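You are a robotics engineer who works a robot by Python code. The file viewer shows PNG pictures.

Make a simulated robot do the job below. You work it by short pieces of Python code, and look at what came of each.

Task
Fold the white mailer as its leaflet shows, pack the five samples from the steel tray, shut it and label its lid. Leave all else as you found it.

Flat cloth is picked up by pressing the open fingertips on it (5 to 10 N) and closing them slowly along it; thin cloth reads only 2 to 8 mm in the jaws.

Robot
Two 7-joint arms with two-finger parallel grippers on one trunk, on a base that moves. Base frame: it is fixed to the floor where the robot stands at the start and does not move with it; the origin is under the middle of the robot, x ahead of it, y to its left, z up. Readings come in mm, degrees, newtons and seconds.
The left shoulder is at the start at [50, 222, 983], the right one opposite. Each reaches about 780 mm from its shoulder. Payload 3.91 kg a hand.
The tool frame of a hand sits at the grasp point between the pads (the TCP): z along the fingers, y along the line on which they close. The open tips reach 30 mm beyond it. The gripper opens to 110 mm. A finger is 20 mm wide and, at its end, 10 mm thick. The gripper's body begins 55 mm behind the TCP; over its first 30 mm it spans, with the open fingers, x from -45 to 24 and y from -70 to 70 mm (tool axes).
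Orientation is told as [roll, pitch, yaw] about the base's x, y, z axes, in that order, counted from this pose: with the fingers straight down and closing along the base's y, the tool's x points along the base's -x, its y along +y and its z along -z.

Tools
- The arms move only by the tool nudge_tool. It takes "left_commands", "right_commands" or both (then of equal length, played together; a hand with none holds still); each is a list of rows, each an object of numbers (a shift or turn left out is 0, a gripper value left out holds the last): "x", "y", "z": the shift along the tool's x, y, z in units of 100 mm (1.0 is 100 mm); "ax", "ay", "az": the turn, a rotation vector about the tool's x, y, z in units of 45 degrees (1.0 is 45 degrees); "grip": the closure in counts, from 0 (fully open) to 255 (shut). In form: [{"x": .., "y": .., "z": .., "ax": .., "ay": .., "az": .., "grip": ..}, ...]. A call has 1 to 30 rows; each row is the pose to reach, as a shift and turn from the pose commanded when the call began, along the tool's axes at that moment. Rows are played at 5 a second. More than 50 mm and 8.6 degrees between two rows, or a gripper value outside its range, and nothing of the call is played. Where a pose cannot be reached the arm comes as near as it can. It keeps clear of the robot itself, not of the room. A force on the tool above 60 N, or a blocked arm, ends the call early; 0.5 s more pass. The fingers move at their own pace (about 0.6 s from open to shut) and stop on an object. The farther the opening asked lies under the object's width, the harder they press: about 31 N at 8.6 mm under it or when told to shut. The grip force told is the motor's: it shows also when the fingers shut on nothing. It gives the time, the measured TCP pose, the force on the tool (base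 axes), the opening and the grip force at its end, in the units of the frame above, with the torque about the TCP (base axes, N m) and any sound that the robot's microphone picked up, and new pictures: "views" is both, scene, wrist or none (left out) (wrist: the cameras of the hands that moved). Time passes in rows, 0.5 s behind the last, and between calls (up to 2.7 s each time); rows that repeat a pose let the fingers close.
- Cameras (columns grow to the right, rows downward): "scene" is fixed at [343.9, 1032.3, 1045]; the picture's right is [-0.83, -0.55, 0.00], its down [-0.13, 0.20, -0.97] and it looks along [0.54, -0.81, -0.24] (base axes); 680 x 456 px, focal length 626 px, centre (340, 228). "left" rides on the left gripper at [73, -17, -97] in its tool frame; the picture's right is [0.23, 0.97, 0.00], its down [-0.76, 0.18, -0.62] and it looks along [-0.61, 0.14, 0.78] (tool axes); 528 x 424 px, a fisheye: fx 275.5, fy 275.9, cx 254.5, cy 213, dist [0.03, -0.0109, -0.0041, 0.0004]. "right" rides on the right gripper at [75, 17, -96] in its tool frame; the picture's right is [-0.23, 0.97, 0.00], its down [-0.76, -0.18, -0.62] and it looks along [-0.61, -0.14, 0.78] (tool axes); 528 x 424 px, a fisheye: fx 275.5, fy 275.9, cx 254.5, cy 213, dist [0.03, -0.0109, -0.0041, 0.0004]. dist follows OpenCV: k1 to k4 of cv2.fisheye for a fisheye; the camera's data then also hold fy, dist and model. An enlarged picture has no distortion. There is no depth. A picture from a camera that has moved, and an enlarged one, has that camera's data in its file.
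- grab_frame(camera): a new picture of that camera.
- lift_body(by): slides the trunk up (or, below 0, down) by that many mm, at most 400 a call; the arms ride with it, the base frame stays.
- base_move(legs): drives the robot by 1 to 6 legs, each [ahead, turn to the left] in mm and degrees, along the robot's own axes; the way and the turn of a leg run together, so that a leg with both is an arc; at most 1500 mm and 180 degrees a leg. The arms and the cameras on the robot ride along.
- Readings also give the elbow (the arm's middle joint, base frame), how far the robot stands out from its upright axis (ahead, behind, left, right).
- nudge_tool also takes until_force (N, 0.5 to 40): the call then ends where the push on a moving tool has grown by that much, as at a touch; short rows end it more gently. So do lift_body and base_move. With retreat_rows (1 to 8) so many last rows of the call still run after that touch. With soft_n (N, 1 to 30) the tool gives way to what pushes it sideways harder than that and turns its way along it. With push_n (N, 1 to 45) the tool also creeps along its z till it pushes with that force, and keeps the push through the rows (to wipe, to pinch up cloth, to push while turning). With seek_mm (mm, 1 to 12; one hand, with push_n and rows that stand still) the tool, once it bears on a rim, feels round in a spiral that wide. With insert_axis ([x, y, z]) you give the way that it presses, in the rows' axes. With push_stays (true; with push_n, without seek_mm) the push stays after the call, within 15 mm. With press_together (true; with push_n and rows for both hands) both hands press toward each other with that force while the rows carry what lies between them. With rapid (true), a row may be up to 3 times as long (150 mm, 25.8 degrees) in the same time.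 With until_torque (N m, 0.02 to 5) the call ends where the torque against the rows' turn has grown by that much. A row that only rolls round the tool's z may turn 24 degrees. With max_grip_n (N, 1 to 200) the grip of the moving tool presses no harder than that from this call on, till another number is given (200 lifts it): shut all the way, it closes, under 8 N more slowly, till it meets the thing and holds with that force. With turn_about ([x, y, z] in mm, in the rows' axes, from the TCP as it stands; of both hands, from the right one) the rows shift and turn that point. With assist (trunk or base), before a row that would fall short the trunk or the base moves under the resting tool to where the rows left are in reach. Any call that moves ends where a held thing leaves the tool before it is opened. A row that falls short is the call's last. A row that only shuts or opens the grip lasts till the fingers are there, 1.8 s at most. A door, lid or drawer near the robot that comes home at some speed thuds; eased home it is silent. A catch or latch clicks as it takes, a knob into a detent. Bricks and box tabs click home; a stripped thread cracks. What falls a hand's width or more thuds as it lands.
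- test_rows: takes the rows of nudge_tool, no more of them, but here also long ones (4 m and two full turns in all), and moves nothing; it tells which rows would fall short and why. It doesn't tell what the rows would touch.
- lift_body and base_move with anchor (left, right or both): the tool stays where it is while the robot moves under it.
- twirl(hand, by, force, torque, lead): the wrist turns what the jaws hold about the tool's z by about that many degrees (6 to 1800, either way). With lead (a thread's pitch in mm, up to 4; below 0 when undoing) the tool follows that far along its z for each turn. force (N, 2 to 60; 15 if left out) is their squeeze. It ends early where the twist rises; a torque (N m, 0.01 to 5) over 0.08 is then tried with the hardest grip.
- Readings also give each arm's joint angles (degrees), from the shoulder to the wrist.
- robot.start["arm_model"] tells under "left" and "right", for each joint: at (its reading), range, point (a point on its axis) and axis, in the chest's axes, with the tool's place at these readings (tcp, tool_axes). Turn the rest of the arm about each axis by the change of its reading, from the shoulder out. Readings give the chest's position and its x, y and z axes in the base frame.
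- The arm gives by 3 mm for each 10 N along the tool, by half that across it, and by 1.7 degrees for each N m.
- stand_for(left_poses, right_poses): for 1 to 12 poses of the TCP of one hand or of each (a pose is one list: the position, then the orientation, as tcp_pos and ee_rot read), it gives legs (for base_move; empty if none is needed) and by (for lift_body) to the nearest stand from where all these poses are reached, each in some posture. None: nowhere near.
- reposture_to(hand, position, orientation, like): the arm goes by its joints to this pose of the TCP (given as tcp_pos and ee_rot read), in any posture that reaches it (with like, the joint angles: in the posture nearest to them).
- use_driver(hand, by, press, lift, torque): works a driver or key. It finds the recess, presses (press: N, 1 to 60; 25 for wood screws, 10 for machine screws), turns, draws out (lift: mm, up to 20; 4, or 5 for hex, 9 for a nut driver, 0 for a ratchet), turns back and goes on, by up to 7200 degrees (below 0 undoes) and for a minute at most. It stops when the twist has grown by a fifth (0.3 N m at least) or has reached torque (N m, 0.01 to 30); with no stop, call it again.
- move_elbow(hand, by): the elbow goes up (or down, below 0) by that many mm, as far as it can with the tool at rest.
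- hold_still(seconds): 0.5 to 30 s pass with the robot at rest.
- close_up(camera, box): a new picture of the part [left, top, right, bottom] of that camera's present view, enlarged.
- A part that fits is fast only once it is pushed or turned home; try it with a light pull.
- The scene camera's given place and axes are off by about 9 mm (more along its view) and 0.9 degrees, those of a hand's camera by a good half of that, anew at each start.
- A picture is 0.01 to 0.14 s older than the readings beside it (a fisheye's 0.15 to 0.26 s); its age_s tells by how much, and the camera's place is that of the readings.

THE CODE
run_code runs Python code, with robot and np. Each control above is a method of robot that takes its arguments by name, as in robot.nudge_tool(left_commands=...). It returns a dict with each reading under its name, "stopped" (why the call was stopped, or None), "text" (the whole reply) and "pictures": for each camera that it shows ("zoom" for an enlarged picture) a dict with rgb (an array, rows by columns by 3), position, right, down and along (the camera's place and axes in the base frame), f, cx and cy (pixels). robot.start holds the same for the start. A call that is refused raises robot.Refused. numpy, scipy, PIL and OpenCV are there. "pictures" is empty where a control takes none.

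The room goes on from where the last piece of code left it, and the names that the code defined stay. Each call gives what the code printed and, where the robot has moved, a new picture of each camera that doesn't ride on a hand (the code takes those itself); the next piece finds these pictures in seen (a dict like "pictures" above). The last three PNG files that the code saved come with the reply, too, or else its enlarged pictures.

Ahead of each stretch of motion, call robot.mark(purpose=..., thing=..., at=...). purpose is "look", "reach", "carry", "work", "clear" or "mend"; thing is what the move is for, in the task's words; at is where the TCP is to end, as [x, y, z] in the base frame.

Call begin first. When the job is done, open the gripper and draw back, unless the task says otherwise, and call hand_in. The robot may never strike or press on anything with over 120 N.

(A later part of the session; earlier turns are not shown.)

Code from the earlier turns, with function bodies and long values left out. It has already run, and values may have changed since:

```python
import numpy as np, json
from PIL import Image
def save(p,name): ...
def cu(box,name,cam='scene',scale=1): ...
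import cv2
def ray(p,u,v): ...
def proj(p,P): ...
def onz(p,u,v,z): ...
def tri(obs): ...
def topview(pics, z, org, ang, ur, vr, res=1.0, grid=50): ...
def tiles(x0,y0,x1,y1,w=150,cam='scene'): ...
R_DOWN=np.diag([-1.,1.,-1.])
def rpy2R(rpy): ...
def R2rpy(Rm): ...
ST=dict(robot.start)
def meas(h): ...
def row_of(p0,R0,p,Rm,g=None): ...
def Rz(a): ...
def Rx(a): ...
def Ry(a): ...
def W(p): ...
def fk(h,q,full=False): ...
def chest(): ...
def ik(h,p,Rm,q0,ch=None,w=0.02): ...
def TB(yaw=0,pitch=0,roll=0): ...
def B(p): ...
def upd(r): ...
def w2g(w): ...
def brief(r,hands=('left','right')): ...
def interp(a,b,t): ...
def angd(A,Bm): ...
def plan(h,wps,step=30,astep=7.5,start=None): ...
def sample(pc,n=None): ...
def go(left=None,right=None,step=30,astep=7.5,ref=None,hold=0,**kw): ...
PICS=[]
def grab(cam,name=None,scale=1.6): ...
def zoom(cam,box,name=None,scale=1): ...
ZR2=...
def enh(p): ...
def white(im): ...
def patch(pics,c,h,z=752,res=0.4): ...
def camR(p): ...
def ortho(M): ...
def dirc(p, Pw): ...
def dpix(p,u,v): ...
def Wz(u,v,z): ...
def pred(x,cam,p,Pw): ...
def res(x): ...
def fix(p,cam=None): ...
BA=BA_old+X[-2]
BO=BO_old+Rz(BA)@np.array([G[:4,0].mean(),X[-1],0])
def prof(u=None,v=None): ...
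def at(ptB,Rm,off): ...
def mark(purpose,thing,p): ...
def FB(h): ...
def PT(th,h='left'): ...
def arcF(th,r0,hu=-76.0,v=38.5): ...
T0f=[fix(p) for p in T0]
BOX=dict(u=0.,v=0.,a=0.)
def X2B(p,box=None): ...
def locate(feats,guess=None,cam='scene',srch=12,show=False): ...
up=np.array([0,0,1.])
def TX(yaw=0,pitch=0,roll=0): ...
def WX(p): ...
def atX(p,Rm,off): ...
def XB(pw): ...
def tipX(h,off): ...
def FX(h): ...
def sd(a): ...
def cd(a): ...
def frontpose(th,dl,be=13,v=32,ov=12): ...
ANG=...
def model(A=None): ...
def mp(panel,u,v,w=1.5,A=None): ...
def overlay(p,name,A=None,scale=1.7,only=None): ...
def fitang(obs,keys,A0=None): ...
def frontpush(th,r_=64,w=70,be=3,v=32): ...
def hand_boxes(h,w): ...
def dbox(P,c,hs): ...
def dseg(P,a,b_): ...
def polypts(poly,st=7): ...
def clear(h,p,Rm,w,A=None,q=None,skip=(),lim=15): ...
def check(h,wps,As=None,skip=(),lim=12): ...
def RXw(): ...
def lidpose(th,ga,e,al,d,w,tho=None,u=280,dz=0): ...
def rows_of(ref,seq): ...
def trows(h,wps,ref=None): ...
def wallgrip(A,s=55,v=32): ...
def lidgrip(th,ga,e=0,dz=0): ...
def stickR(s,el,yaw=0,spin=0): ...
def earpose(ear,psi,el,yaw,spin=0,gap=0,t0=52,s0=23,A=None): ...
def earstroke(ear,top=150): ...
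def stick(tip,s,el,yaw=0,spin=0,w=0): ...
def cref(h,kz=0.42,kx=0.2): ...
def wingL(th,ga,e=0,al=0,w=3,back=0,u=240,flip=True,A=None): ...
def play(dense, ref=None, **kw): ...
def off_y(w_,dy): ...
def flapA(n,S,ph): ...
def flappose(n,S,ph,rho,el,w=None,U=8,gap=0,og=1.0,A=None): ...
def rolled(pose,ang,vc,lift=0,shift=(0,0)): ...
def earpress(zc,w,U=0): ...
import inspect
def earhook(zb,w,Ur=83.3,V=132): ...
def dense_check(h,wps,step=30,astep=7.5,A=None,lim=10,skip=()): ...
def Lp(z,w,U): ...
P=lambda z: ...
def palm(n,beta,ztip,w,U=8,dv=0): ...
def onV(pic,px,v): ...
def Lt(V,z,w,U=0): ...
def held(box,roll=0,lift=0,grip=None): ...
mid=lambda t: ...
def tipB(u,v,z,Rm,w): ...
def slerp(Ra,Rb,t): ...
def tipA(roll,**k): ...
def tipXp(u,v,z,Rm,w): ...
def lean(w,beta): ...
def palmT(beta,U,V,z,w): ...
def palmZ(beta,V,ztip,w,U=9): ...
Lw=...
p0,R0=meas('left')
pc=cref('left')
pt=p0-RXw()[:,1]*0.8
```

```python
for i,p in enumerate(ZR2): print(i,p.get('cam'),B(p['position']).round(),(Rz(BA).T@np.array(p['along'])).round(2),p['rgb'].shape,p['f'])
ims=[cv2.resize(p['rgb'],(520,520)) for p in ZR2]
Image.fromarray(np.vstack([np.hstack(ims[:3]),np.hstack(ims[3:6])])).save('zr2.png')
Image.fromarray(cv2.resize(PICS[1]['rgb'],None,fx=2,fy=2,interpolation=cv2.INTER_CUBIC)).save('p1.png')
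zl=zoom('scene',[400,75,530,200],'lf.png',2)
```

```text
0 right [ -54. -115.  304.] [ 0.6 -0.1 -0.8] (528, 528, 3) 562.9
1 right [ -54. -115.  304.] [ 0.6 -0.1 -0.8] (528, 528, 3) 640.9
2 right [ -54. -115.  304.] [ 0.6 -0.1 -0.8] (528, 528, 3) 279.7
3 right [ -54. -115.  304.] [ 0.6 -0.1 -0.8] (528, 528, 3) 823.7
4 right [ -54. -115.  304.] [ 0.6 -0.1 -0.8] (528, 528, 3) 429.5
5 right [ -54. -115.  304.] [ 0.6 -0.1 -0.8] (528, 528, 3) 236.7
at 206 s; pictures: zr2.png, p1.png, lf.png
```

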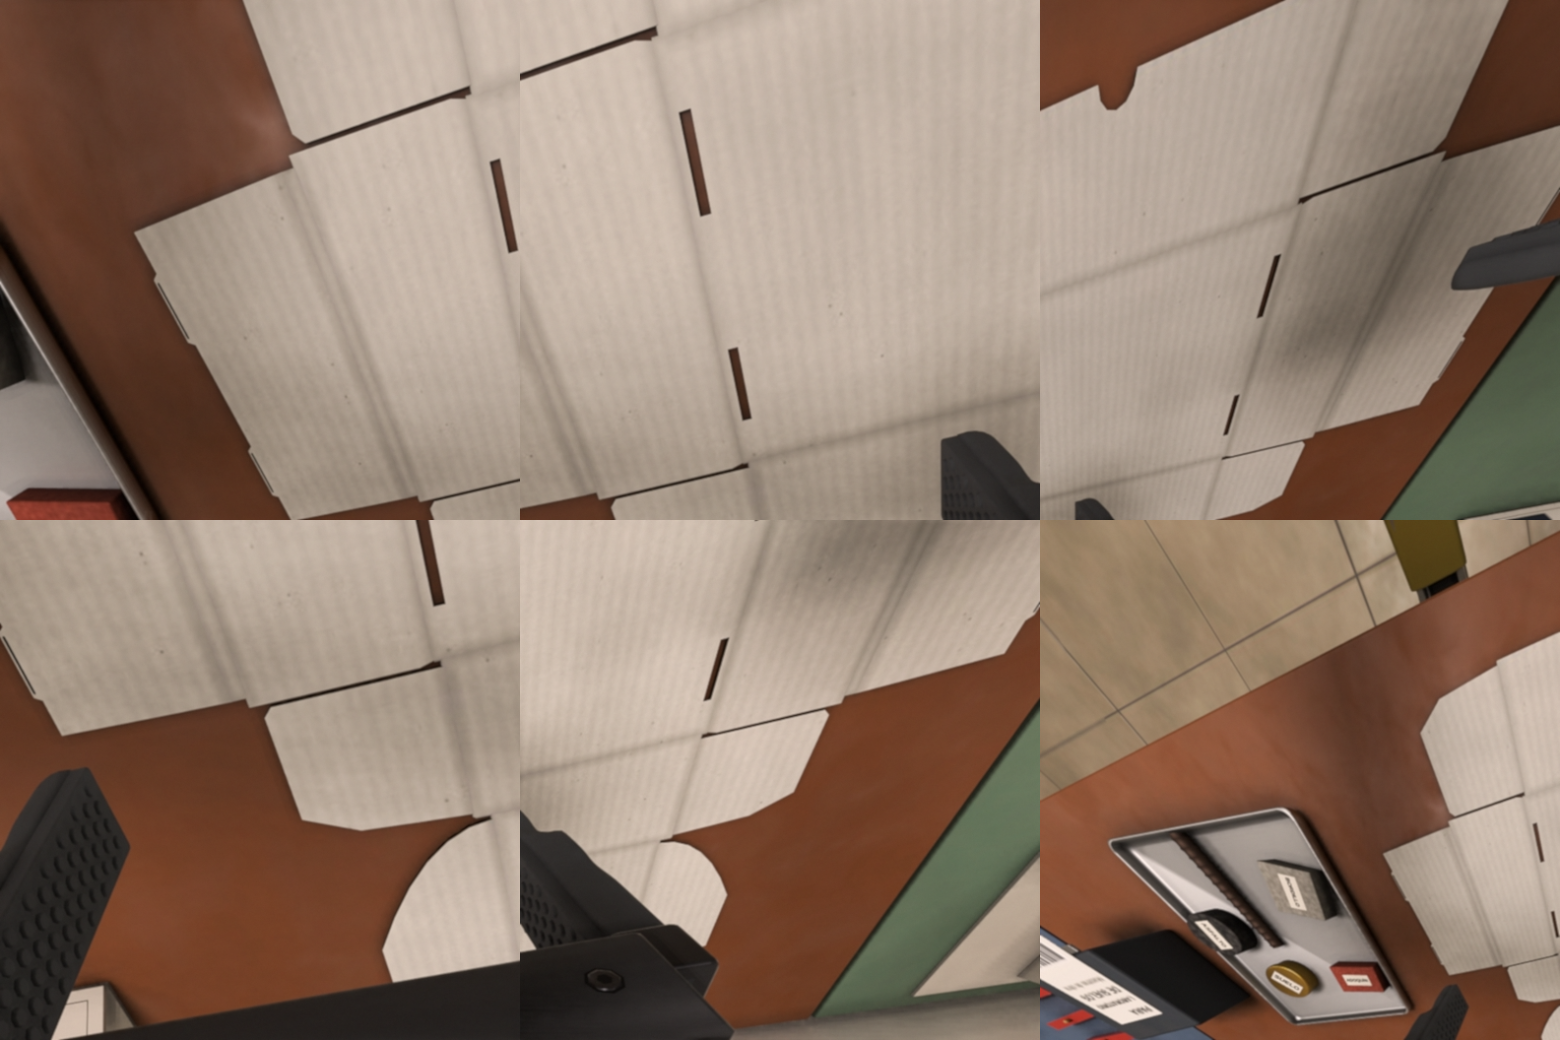

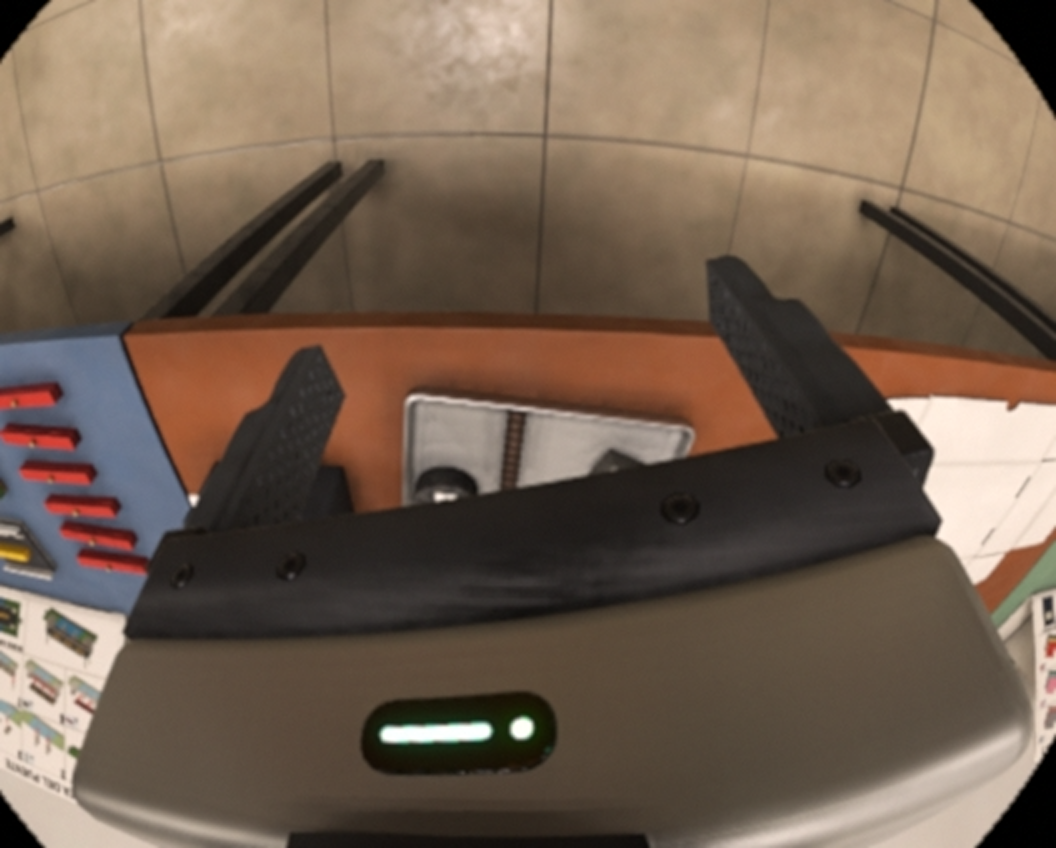

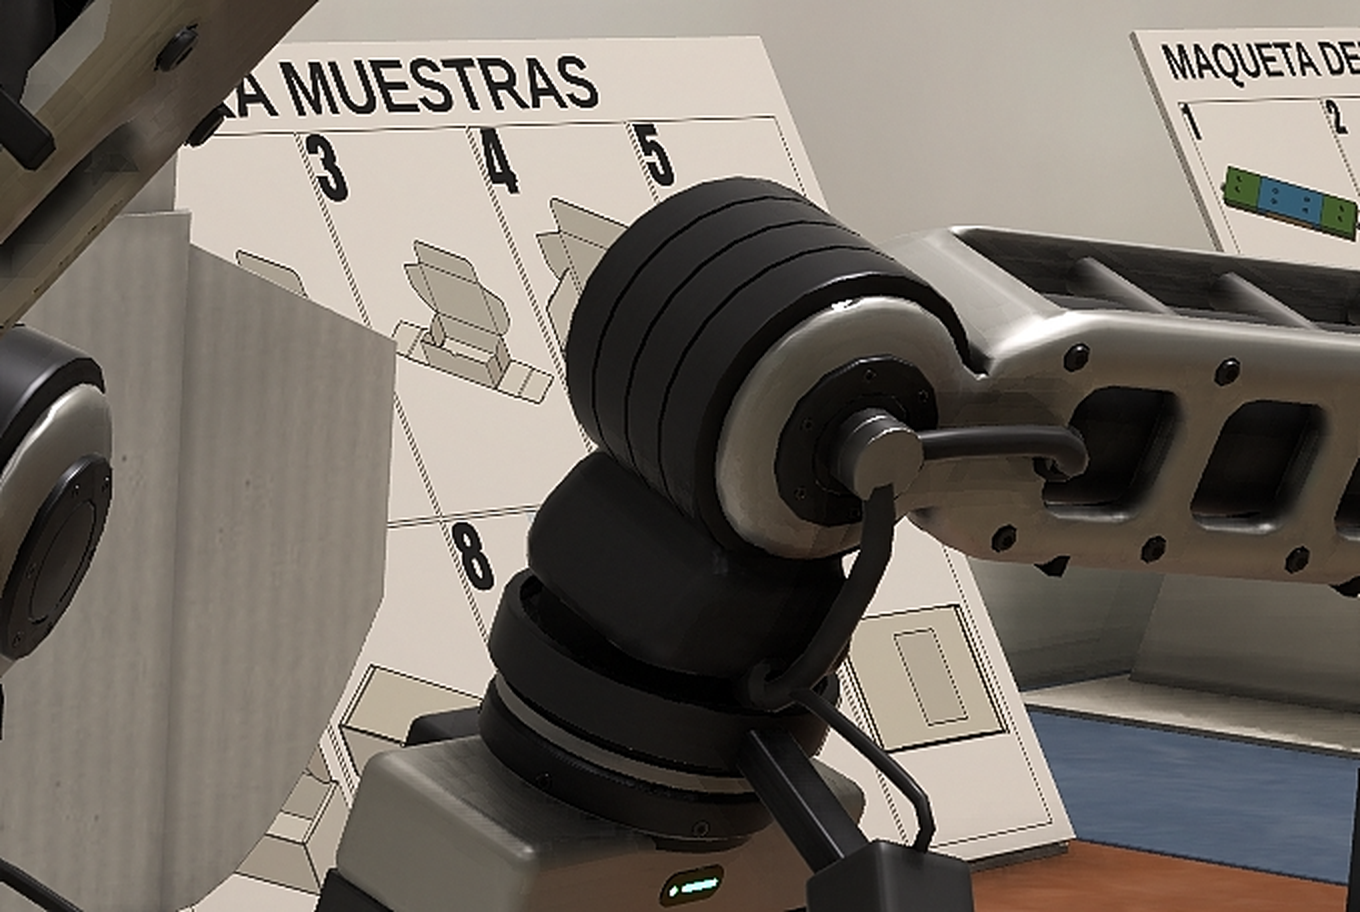

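```python
ANG.update(F=87.5,Bk=87.5,SL=90,SR=90,r1L=88,r2L=92,r1R=88,r2R=92,eFL=90,eBL=90,eFR=90,eBR=90,Lid=2.5,WL=0,WR=0,Tk=0)
print({h:[j['range'] for j in robot.start['arm_model'][h]['joints']] if 'joints' in robot.start['arm_model'][h] else robot.start['arm_model'][h].keys() for h in ('left','right')})
def lidA(lam,psi=0,tau=0,psiR=None): return dict(Lid=180-ANG['Bk']-lam,WL=psi,WR=psi if psiR is None else psiR,Tk=tau)
def wingpin(n,A,w,s=120,d=66,t=40,back=0,side=0):
    sg=1 if n=='L' else -1; T=model(A)[1]['W'+n]; sh,dh=T[:3,0],sg*T[:3,1]; c,sn=np.cos(np.radians(t)),np.sin(np.radians(t))
    z=-(c*sh+sn*dh); x=sn*sh-c*dh; p=(T@[160.2+s,sg*(115+d),1.5+side,1])[:3]-z*back
    return (WX(p),RXw()@np.stack([x,np.cross(z,x),z],1),w)
CUR=dict(BOX)
states=[(90,0),(90,30),(90,60),(88,80),(80,93),(65,93),(50,92)]
for U0 in (20,70):
    BOX.update(u=U0,v=-46,a=0)
    for h,n in (('left','L'),('right','R')):
        q=np.array(ST[h+'_joint angles'],float)
        for lam,psi in states:
            A=lidA(lam,psi); w=wingpin(n,A,3); q,e=ik(h,w[0],w[1],q)
            print(U0,n,lam,psi,B(w[0]-w[1][:,2]*195).round(),q.round(),round(e),clear(h,w[0],w[1],3,A,q,skip=('W'+n,),lim=12))
    print(trows('left',[wingpin('L',lidA(*s),3) for s in states])); print(trows('right',[wingpin('R',lidA(*s),3) for s in states]))
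BOX.update(CUR)
```

```text
{'left': dict_keys(['at', 'range', 'point', 'axis', 'slides', 'tcp', 'tool_axes']), 'right': dict_keys(['at', 'range', 'point', 'axis', 'slides', 'tcp', 'tool_axes'])}
20 L 90 0 [105. 260. 349.] [  42.   27.  -13.   88.   76. -107.  121.] 0 {}
20 L 90 30 [ 10. 235. 349.] [  26.   25.   -5.  114.   61. -101.  152.] 0 {}
20 L 90 60 [-60. 165. 349.] [  18.    7.   -5.  131.   25. -108.  172.] 0 {}
20 L 88 80 [-92. 102. 342.] [  10.  -13.  -11.  135.  -11. -105.  172.] 0 {}
20 L 80 93 [-130.   59.  312.] [ -6. -23. -17. 139. -27. -85. 172.] 14 {}
20 L 65 93 [-182.   59.  243.] [-29. -23. -18. 140. -22. -48. 172.] 9 {}
20 L 50 92 [-214.   62.  163.] [-41. -22. -15. 131. -17. -13. 172.] 0 {}
20 R 90 0 [ 105. -352.  349.] [ 46.  35. -27.  88. -94.  96. -56.] 0 {}
20 R 90 30 [  10. -327.  349.] [  31.   38.  -19.  114. -111.   87.  -20.] 0 {}
20 R 90 60 [ -60. -257.  349.] [  25.   29.  -22.  130. -142.   95.   15.] 0 {}
20 R 88 80 [ -92. -194.  342.] [  27.   25.  -36.  134. -164.  103.   38.] 0 {}
20 R 80 93 [-130. -151.  312.] [  62.   37.  -83.  136. -164.  102.   90.] 0 {}
20 R 65 93 [-182. -151.  243.] [ 100.   12. -140.  137. -164.  103.  146.] 0 {}
20 R 50 92 [-214. -154.  163.] [  94.   -0. -147.  131. -164.  115.  157.] 24 {}
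left hand would fall short: row 4, 5, 6, 7 (row 4: the arm would meet the robot's body; short by 10.0 mm and 8.0 degrees; another posture of the arm reaches the last pose; with assist the robot looks for a place from which the rows are in reach)
right hand would fall short: row 7 (row 7: joint 3, 5 at its end (1 is at the shoulder); short by 25.0 mm and 13.0 degrees; another posture of the arm reaches the last pose; with assist the robot looks for a place from which the rows are in reach)
70 L 90 0 [155. 260. 349.] [  50.   22.  -15.   71.   71. -107.  113.] 0 {}
70 L 90 30 [ 60. 235. 349.] [  33.   21.   -6.  101.   56. -100.  146.] 0 {}
70 L 90 60 [-10. 165. 349.] [  24.    9.   -7.  119.   27. -102.  172.] 0 {}
70 L 88 80 [-42. 102. 342.] [  18.  -13.   -7.  125.   -9. -102.  172.] 0 {}
70 L 80 93 [-80.  59. 312.] [  4. -23. -11. 129. -23. -84. 172.] 15 {}
70 L 65 93 [-132.   59.  243.] [-16. -23. -13. 132. -20. -52. 172.] 11 {}
70 L 50 92 [-164.   62.  163.] [-29. -23. -11. 125. -16. -18. 172.] 0 {}
70 R 90 0 [ 155. -352.  349.] [ 54.  28. -27.  72. -99.  99. -64.] 0 {}
70 R 90 30 [  60. -327.  349.] [  37.   31.  -19.  101. -115.   89.  -27.] 0 {}
70 R 90 60 [ -10. -257.  349.] [  29.   24.  -21.  119. -144.   94.    8.] 0 {}
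70 R 88 80 [ -42. -194.  342.] [  30.   20.  -32.  124. -164.   99.   32.] 0 {}
70 R 80 93 [ -80. -151.  312.] [  57.   35.  -74.  127. -164.   96.   80.] 0 {}
70 R 65 93 [-132. -151.  243.] [ 104.   15. -140.  130. -164.   92.  143.] 0 {}
70 R 50 92 [-164. -154.  163.] [  95.    0. -147.  123. -164.  110.  155.] 21 {}
left hand would fall short: row 4, 5, 6, 7 (row 4: the arm would meet the robot's body; short by 7.0 mm and 5.0 degrees; another posture of the arm reaches the last pose; with assist the robot looks for a place from which the rows are in reach)
right hand would fall short: row 7 (row 7: joint 3, 5 at its end (1 is at the shoulder); short by 29.0 mm and 18.0 degrees; another posture of the arm reaches the last pose; with assist the robot looks for a place from which the rows are in reach)
at 206 s; pictures: scene
```

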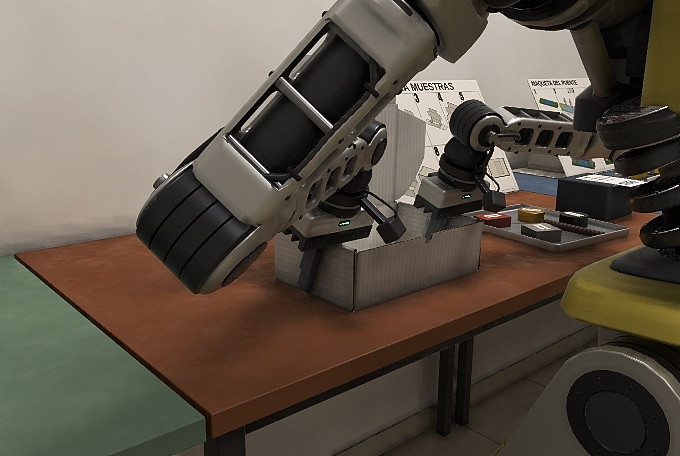

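```python
print(robot.start['arm_model']['left']['range'],robot.start['arm_model']['right']['range'])
def wingH(n,A,w,s=118,d=60,pitch=5,back=0,side=0,psi=None):
    sg=1 if n=='L' else -1; T=model(A)[1]['W'+n]; nrm=T[:3,2]
    p=(T@[160.2+s,sg*(115+d),1.5+side,1])[:3]
    h=np.cross(nrm,[0,0,1.]); h/=np.linalg.norm(h)
    if h@(sg*T[:3,1])>0: h=-h                    # level direction in the wing's plane, toward the crease
    u=np.cross(h,nrm); u*=np.sign(u[2]); c,sn=np.cos(np.radians(pitch)),np.sin(np.radians(pitch))
    z=c*h-sn*u; x=sn*h+c*u
    return (WX(p-z*back),RXw()@np.stack([x,np.cross(z,x),z],1),w)
states=[(90,0),(90,15),(90,30),(90,45),(90,60),(89,72),(86,83),(80,92),(70,93),(60,93),(50,92),(42,91)]
for U0 in (-20,30,70):
  for pitch in (5,):
    BOX.update(u=U0,v=-46,a=0)
    for h,n in (('left','L'),('right','R')):
        q=np.array(ST[h+'_joint angles'],float)
        for lam,psi in states:
            A=lidA(lam,psi); w=wingH(n,A,3,pitch=pitch); q,e=ik(h,w[0],w[1],q)
            if U0==70: print(U0,n,lam,psi,B(w[0]-w[1][:,2]*195).round(),q.round(),round(e),clear(h,w[0],w[1],3,A,q,skip=('W'+n,),lim=12))
        print(U0,pitch,trows(h,[wingH(n,lidA(*s),3,pitch=pitch) for s in states]))
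BOX.update(CUR)
```

```text
[[-66.0, 170.0], [-23.0, 147.0], [-147.0, 147.0], [2.0, 144.0], [-164.0, 164.0], [-115.0, 115.0], [-172.0, 172.0]] [[-66.0, 170.0], [-23.0, 147.0], [-147.0, 147.0], [2.0, 144.0], [-164.0, 164.0], [-115.0, 115.0], [-172.0, 172.0]]
-20 5 left hand would fall short: row 10, 12 (row 10: the arm would meet the robot's body; short by 21.0 mm and 0.0 degrees; no clear posture reaches the last pose from here; it does with the base -100.0 mm ahead and 0.0 to the left; it does with the tool turned by [-1.0, 0.0, -15.0] degrees about the base axes; with assist the robot looks for a place from which the rows are in reach)
-20 5 right hand would fall short: row 10, 12 (row 10: the arm would meet the robot's body; short by 20.0 mm and 0.0 degrees; no clear posture reaches the last pose from here; it does with the base -100.0 mm ahead and 0.0 to the left; it does with the tool turned by [4.0, 14.0, 0.0] degrees about the base axes; with assist the robot looks for a place from which the rows are in reach)
30 5 every row is in reach
30 5 every row is in reach
70 L 90 0 [155. 323. 215.] [  43.   18.    0.   53.  100. -101.   97.] 0 {}
70 L 90 15 [ 90. 315. 215.] [ 28.  16.   7.  78.  95. -87. 108.] 0 {}
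70 L 90 30 [ 28. 289. 215.] [ 16.  12.  11.  96.  86. -74. 117.] 0 {}
70 L 90 45 [-24. 249. 215.] [  7.   4.  12. 110.  71. -63. 125.] 0 {}
70 L 90 60 [-65. 196. 215.] [ -0.  -8.  10. 120.  50. -54. 131.] 0 {}
70 L 89 72 [-88. 147. 214.] [ -6. -21.   7. 125.  33. -46. 131.] 0 {}
70 L 86 83 [-105.  100.  210.] [-12. -23.  -3. 126.  11. -33. 146.] 0 {}
70 L 80 92 [-118.   60.  202.] [-16. -23. -11. 124. -18. -25. 172.] 3 {}
70 L 70 93 [-135.   57.  187.] [-21. -23. -11. 125. -17. -20. 172.] 5 {}
70 L 60 93 [-150.   57.  169.] [-25. -23. -11. 124. -16. -15. 172.] 3 {}
70 L 50 92 [-161.   62.  148.] [-28. -22. -10. 122. -15. -11. 172.] 0 {}
70 L 42 91 [-167.   66.  131.] [-29. -20. -10. 120. -13.  -8. 172.] 0 {}
70 5 every row is in reach
70 R 90 0 [ 155. -415.  215.] [ 43.  21. -10.  55. -72.  95. -84.] 0 {}
70 R 90 15 [  90. -407.  215.] [ 27.  22.  -3.  79. -77.  79. -73.] 0 {}
70 R 90 30 [  28. -381.  215.] [ 15.  20.   1.  97. -87.  63. -63.] 0 {}
70 R 90 45 [ -24. -341.  215.] [   5.   13.    3.  111. -107.   52.  -50.] 0 {}
70 R 90 60 [ -65. -288.  215.] [  -1.   -1.    3.  120. -132.   47.  -42.] 0 {}
70 R 89 72 [ -88. -239.  214.] [  -6.  -16.    1.  124. -152.   42.  -41.] 0 {}
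70 R 86 83 [-105. -192.  210.] [ -12.  -23.   -4.  124. -164.   31.  -38.] 8 {}
70 R 80 92 [-118. -152.  202.] [ -17.  -23.   -7.  122. -164.   18.  -39.] 28 {}
70 R 70 93 [-135. -149.  187.] [ -22.  -23.   -8.  122. -164.   13.  -39.] 25 {}
70 R 60 93 [-150. -149.  169.] [ -26.  -23.   -9.  121. -164.   10.  -39.] 19 {}
70 R 50 92 [-161. -154.  148.] [ -28.  -23.  -10.  120. -164.    8.  -39.] 11 {}
70 R 42 91 [-167. -158.  131.] [ -29.  -23.   -9.  118. -164.    6.  -40.] 5 {}
70 5 every row is in reach
at 206 s; pictures: scene
```

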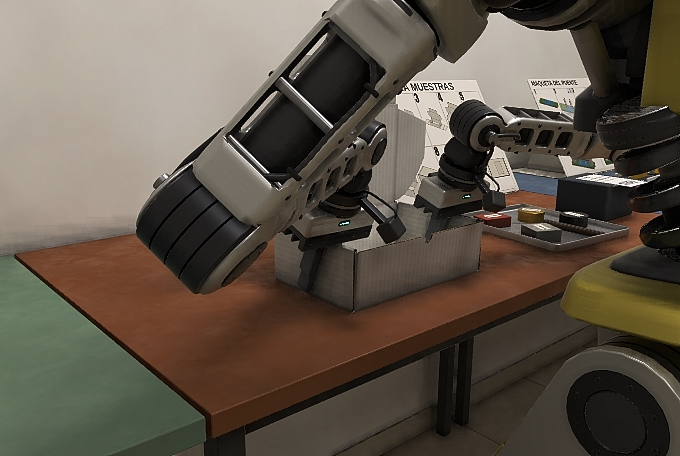

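```python
eUw=Rz(BA)@np.array([1.,0,0])
(pL,RL),(pR,RR)=meas('left'),meas('right'); cL,cR=cref('left'),cref('right')
prof=[(0,-3),(2,1),(10,2),(25,2),(45,2),(62,2),(72,1),(75,-0.5),(75,-1)]
dL=[(pL+eUw*a+up*(b+1),RL,w2g(0)) for a,b in prof]; dR=[(pR+eUw*a+up*b,RR,w2g(0)) for a,b in prof]
dL+=[(dL[-1][0]+up*1.5,RL,w2g(30))]*2; dR+=[(dR[-1][0]+up*1.5,RR,w2g(30))]*2
mark('carry','mailer: slide it to where its lid can be worked',dR[-1][0])
r=play({'left':dL,'right':dR},ref={'left':cL,'right':cR})
BOX.update(u=CUR['u']+75)
z1=zoom('scene',[230,170,500,330],'z1.png',2); overlay(z1,'ov.png',scale=2)
def tipw(u,v,z,Rm,w): return (W([u,v,z]),Rm,w)
RDB=Rz(BA)@R_DOWN
pL,RL=meas('left'); pR,RR=meas('right')
goalL=wingH('L',lidA(90),40,back=65)
Lw=[(pL-RL[:,2]*35+up*12,RL,30),(pL-RL[:,2]*55+up*45,RL,30),(WX([-10,200,185]),slerp(RL,goalL[1],.45),36),(WX([55,245,200]),slerp(RL,goalL[1],.9),40),goalL]
Rw=[(pR-RR[:,2]*35+up*12,RR,30),(pR-RR[:,2]*55+up*45,RR,30),tipw(5,-290,150,slerp(RR,RDB,.5),60),tipw(-5,-440,125,RDB,90)]
dense_check('left',Lw,step=32,lim=9); dense_check('right',Rw,step=32,lim=9)
```

```text
t=208.5 stopped=None
 left B=[47.5 78.2 39.4] rpy=[  1.3 -22.5   0.1] F=[ 1.4 -0.9  1.9] M=[0.04 0.16 0.04] w=30.5 gf=0.1 q=[ 34.  33. -58. 110.  26. -89.  59.]
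 right B=[  51.  -168.2   37.8] rpy=[ -0.3 -19.9   0.2] F=[-2.1  0.8  3.2] M=[ 0.02  0.09 -0.03] w=29.7 gf=0.0 q=[  44.   33.  -69.  107. -146.   85. -115.]
 # left joints allow a turn about the tool's z of: [290.0, -150.0]
 # right joints allow a turn about the tool's z of: [310.0, -100.0]
 # stops so far: 1
0 [-15. 124.  69.] w30 [ 35.  33. -57. 115.  28. -94.  60.] e0 {'f-:rL': 9, 'f-:IL': 8}
1 [-22. 124. 100.] w30 [  37.   33.  -55.  120.   31. -100.   61.] e0 {'f-:rL': 8, 'f-:IL': 8}
2 [-26. 123. 131.] w30 [  40.   33.  -53.  123.   34. -105.   62.] e0 {}
3 [-25. 132. 141.] w31 [  40.   34.  -48.  122.   41. -106.   63.] e0 {}
4 [-23. 141. 147.] w31 [  39.   34.  -42.  120.   48. -106.   64.] e0 {}
5 [-21. 151. 153.] w32 [  38.   35.  -37.  117.   54. -106.   65.] e0 {}
6 [-19. 160. 159.] w33 [  37.   35.  -32.  115.   60. -107.   66.] e0 {}
7 [-17. 170. 165.] w34 [  37.   36.  -28.  111.   66. -107.   68.] e0 {}
8 [-15. 179. 172.] w34 [  36.   36.  -24.  108.   71. -108.   69.] e0 {}
9 [-13. 189. 178.] w35 [  36.   36.  -20.  104.   76. -109.   71.] e0 {}
10 [-10. 198. 184.] w36 [  35.   36.  -17.  101.   81. -110.   73.] e0 {}
11 [ -3. 205. 187.] w36 [  36.   35.  -15.   96.   85. -110.   74.] e0 {}
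12 [  5. 210. 188.] w37 [  36.   35.  -13.   91.   88. -110.   76.] e0 {}
13 [ 13. 216. 190.] w37 [  36.   34.  -11.   86.   91. -110.   78.] e0 {}
14 [ 21. 221. 192.] w38 [  37.   33.   -9.   80.   94. -110.   80.] e0 {}
15 [ 29. 227. 194.] w38 [  37.   32.   -8.   76.   96. -110.   82.] e0 {}
16 [ 37. 233. 196.] w39 [  38.   31.   -6.   71.   99. -110.   84.] e0 {}
17 [ 45. 238. 198.] w39 [  38.   30.   -4.   66.  101. -110.   87.] e0 {}
18 [ 53. 244. 200.] w40 [  39.   30.   -2.   62.  104. -109.   90.] e0 {}
19 [ 68. 243. 201.] w40 [  40.   28.   -1.   57.  105. -107.   93.] e0 {}
20 [ 85. 240. 203.] w40 [  42.   26.   -1.   52.  106. -105.   95.] e0 {}
0 [ -12. -122.   68.] w30 [  46.   34.  -68.  112. -143.   90. -114.] e0 {}
1 [ -18. -122.   99.] w30 [  48.   35.  -66.  116. -140.   95. -112.] e0 {}
2 [ -22. -121.  130.] w30 [  51.   35.  -63.  119. -137.  100. -112.] e0 {}
3 [ -29. -148.  138.] w36 [  51.   39.  -61.  121. -132.  100. -114.] e0 {}
4 [ -36. -178.  142.] w44 [  50.   45.  -58.  123. -127.   99. -116.] e0 {}
5 [ -43. -208.  146.] w51 [  49.   51.  -55.  124. -122.   98. -120.] e0 {}
6 [ -50. -239.  149.] w59 [  48.   57.  -53.  124. -117.   97. -124.] e0 {}
7 [ -53. -270.  146.] w65 [  46.   62.  -51.  122. -113.   94. -129.] e0 {}
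8 [ -55. -301.  140.] w71 [  45.   66.  -50.  120. -110.   91. -134.] e0 {}
9 [ -58. -331.  135.] w78 [  44.   70.  -50.  116. -107.   89. -140.] e0 {}
10 [ -60. -362.  130.] w84 [  42.   73.  -49.  112. -105.   88. -146.] e0 {}
11 [ -62. -393.  125.] w90 [  42.   76.  -49.  108. -102.   87. -152.] e0 {}
at 209 s; pictures: scene, z1.png, ov.png
```

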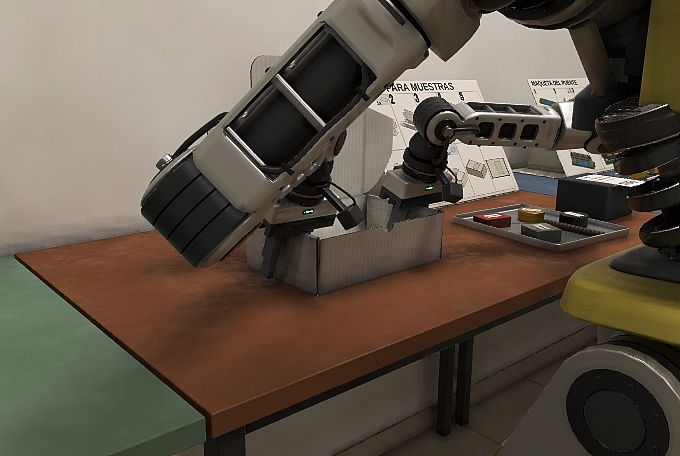

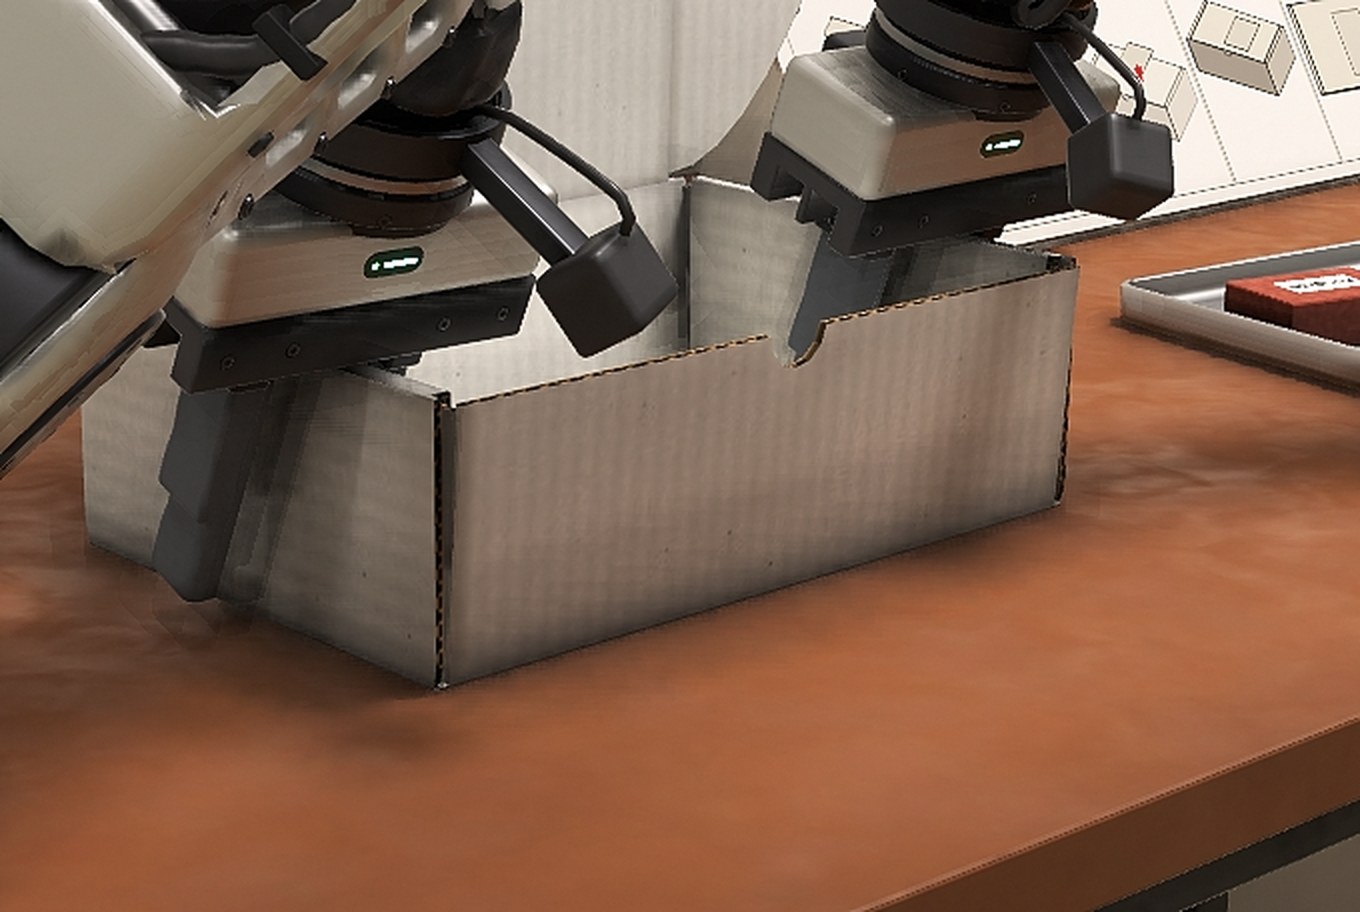

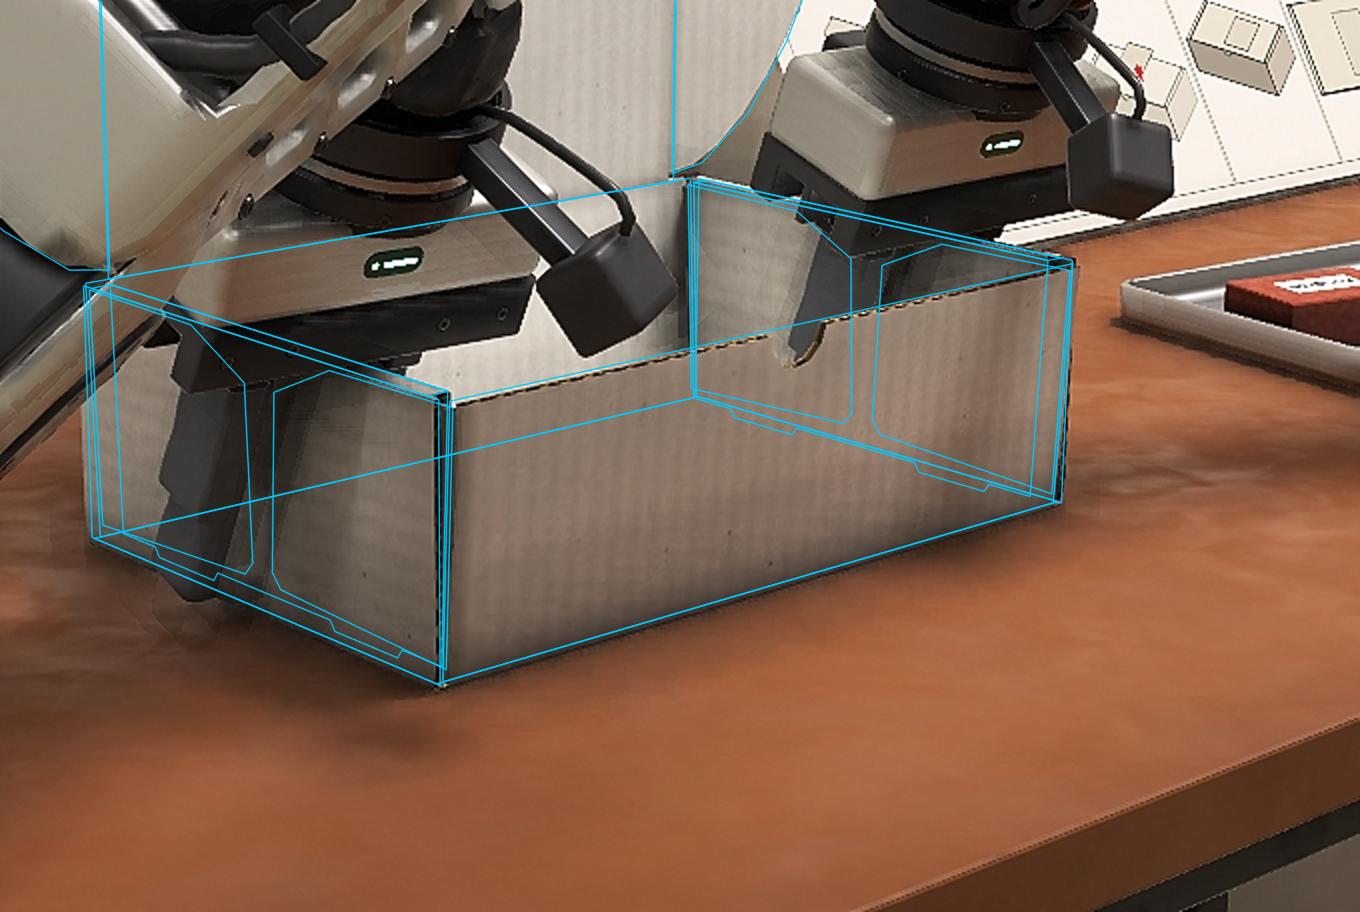

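```python
mark('reach','samples on the steel tray',Rw[-1][0])
r=go(left=Lw,right=Rw,step=36,astep=8.3,max_grip_n=200)
pr=grab('right','r_now.png',2)
ZT=[zoom('right',b) for b in ([130,60,400,280],)]
zt=zoom('scene',[465,195,635,260])
pl=grab('left','l_now.png')
Image.fromarray(topview([fix(pr)],BO[2]+22,BO,BA,(-170,150),(-620,-330),res=0.33,grid=20)).save('tv.png')
```

```text
t=212.8 stopped=None
 left B=[136.5 193.8 202.8] rpy=[-6.5 85.2 84. ] F=[-0.7 -0.2 -0.6] M=[0.02 0.01 0.  ] w=40.5 gf=0.0 q=[  42.   32.  -13.   53.  118. -100.   93.]
 right B=[  -4.8 -440.2  124.4] rpy=[-0.1 -0.1  0.2] F=[-0.  -0.3  0.4] M=[ 0.01  0.   -0.02] w=89.8 gf=0.1 q=[  43.   76.  -51.  108. -102.   86. -151.]
 # left joints allow a turn about the tool's z of: [260.0, -80.0]
 # right joints allow a turn about the tool's z of: [320.0, -20.0]
 # stops so far: 1
at 213 s; pictures: scene, r_now.png, l_now.png, tv.png
```

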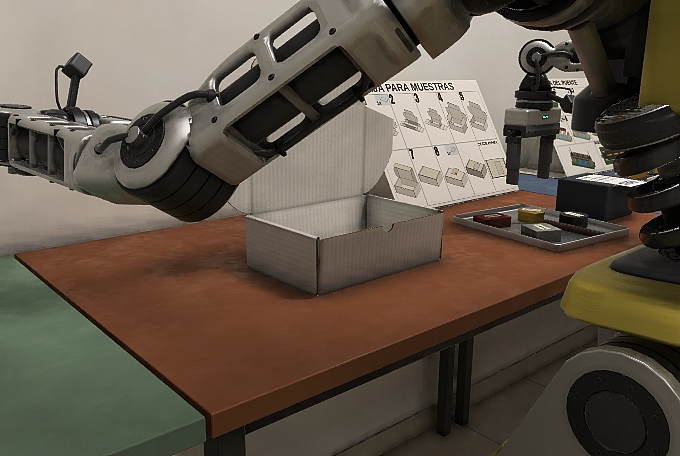

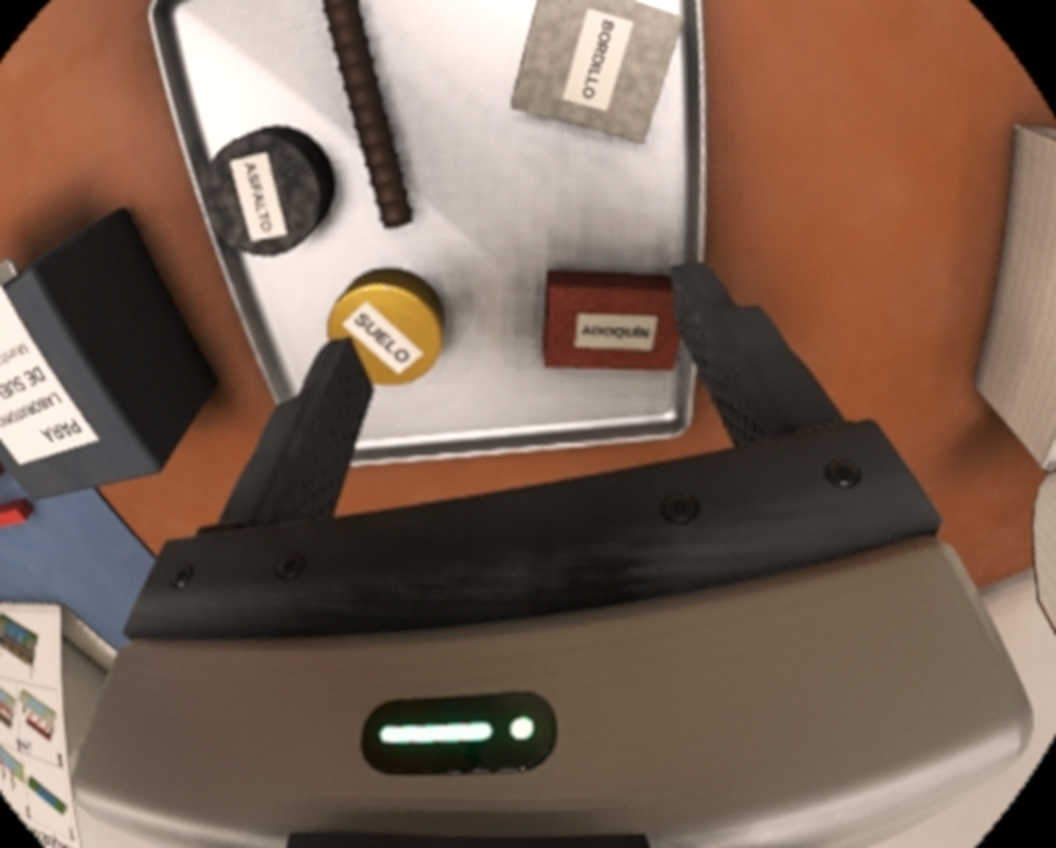

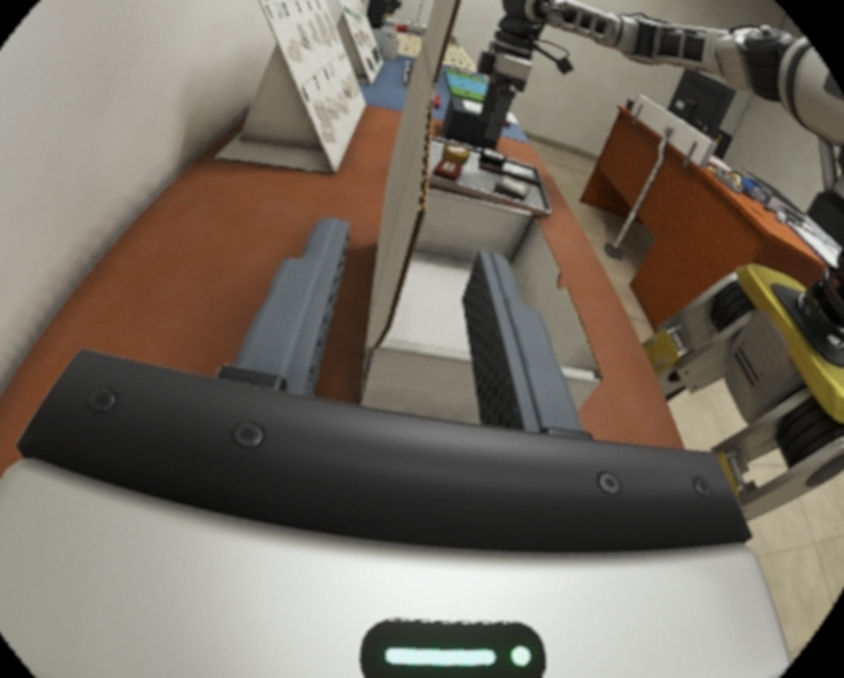

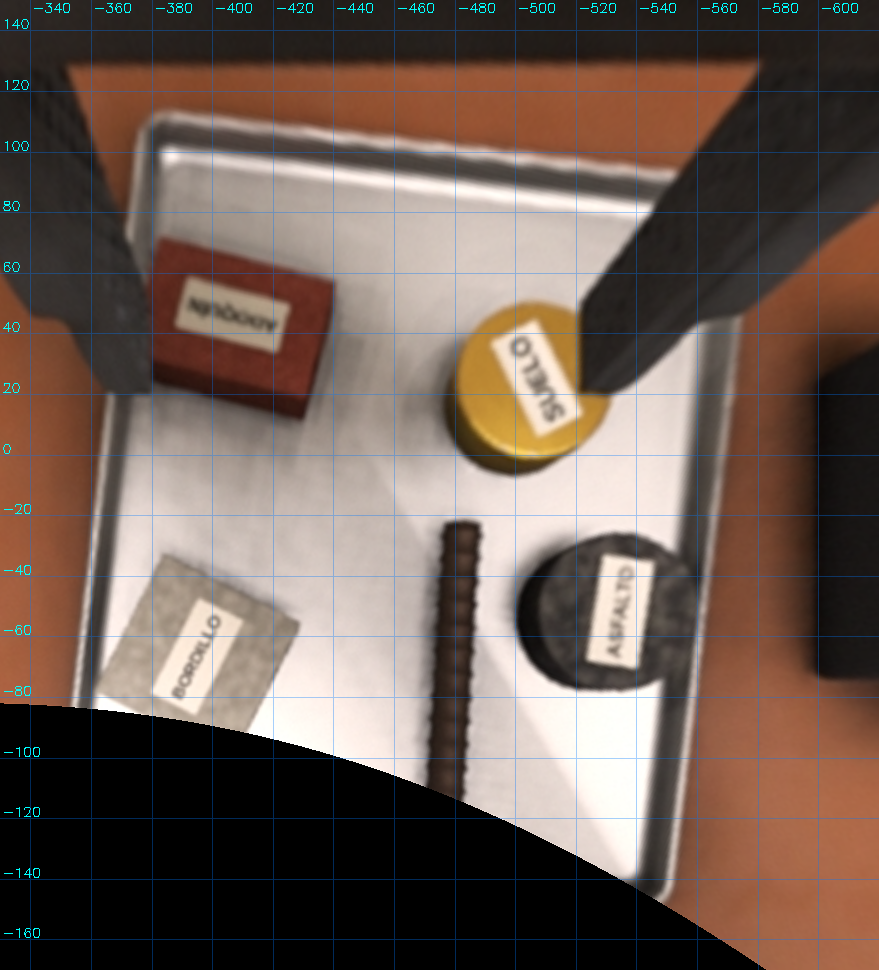

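```python
zt=zoom('scene',[470,195,630,260],None,2); F1,F2=fix(pr),fix(zt)
def T2(a,b): 
    X,res=tri([(F1,a[0]/2,a[1]/2),(F2,b[0]/2,b[1]/2)]); return B(X).round(1),np.round(res,1)
for n,a,b in (('red far-left',(673,369),(28,353)),('red near-right',(547,287),(350,364)),('grey a',(643,141),(436,432)),('grey b',(512,105),(650,418)),('grey c',(682,20),(565,490)),('gold',(383,336),(521,307)),('puck',(258,196),(884,344)),('rod end',(398,222),(636,403))):
    print(n,*T2(a,b))
for b,z in (((779,476),25),((1135,508),14),((775,575),3),((347,447),3)): print(b,B(onz(F2,b[0]/2,b[1]/2,BO[2]+z)).round(1))
zl=zoom('scene',[385,140,520,205],'lf.png',2)
z8=zoom('scene',[460,150,515,187],'lf8.png',2)
```

```text
red far-left [  71.3 -382.6   23. ] [0.7 0.7]
red near-right [  19.5 -431.2   22.5] [1.1 1.1]
grey a [ -33.5 -384.1   24.8] [0.8 0.8]
grey b [ -56.4 -428.    25.4] [0.6 0.6]
grey c [ -77.  -362.6   24.9] [0.1 0.1]
gold [  23.8 -505.1   24.2] [1.1 1.1]
puck [ -51.9 -531.9   25.5] [1.2 1.2]
rod end [ -20.2 -484.4   13. ] [1.3 1.3]
(779, 476) [ -98.8 -405.7   25. ]
(1135, 508) [-138.1 -478.2   14. ]
(775, 575) [ -97.3 -410.4    3. ]
(347, 447) [  21.8 -434.1    3. ]
at 213 s; pictures: lf.png, lf8.png
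```

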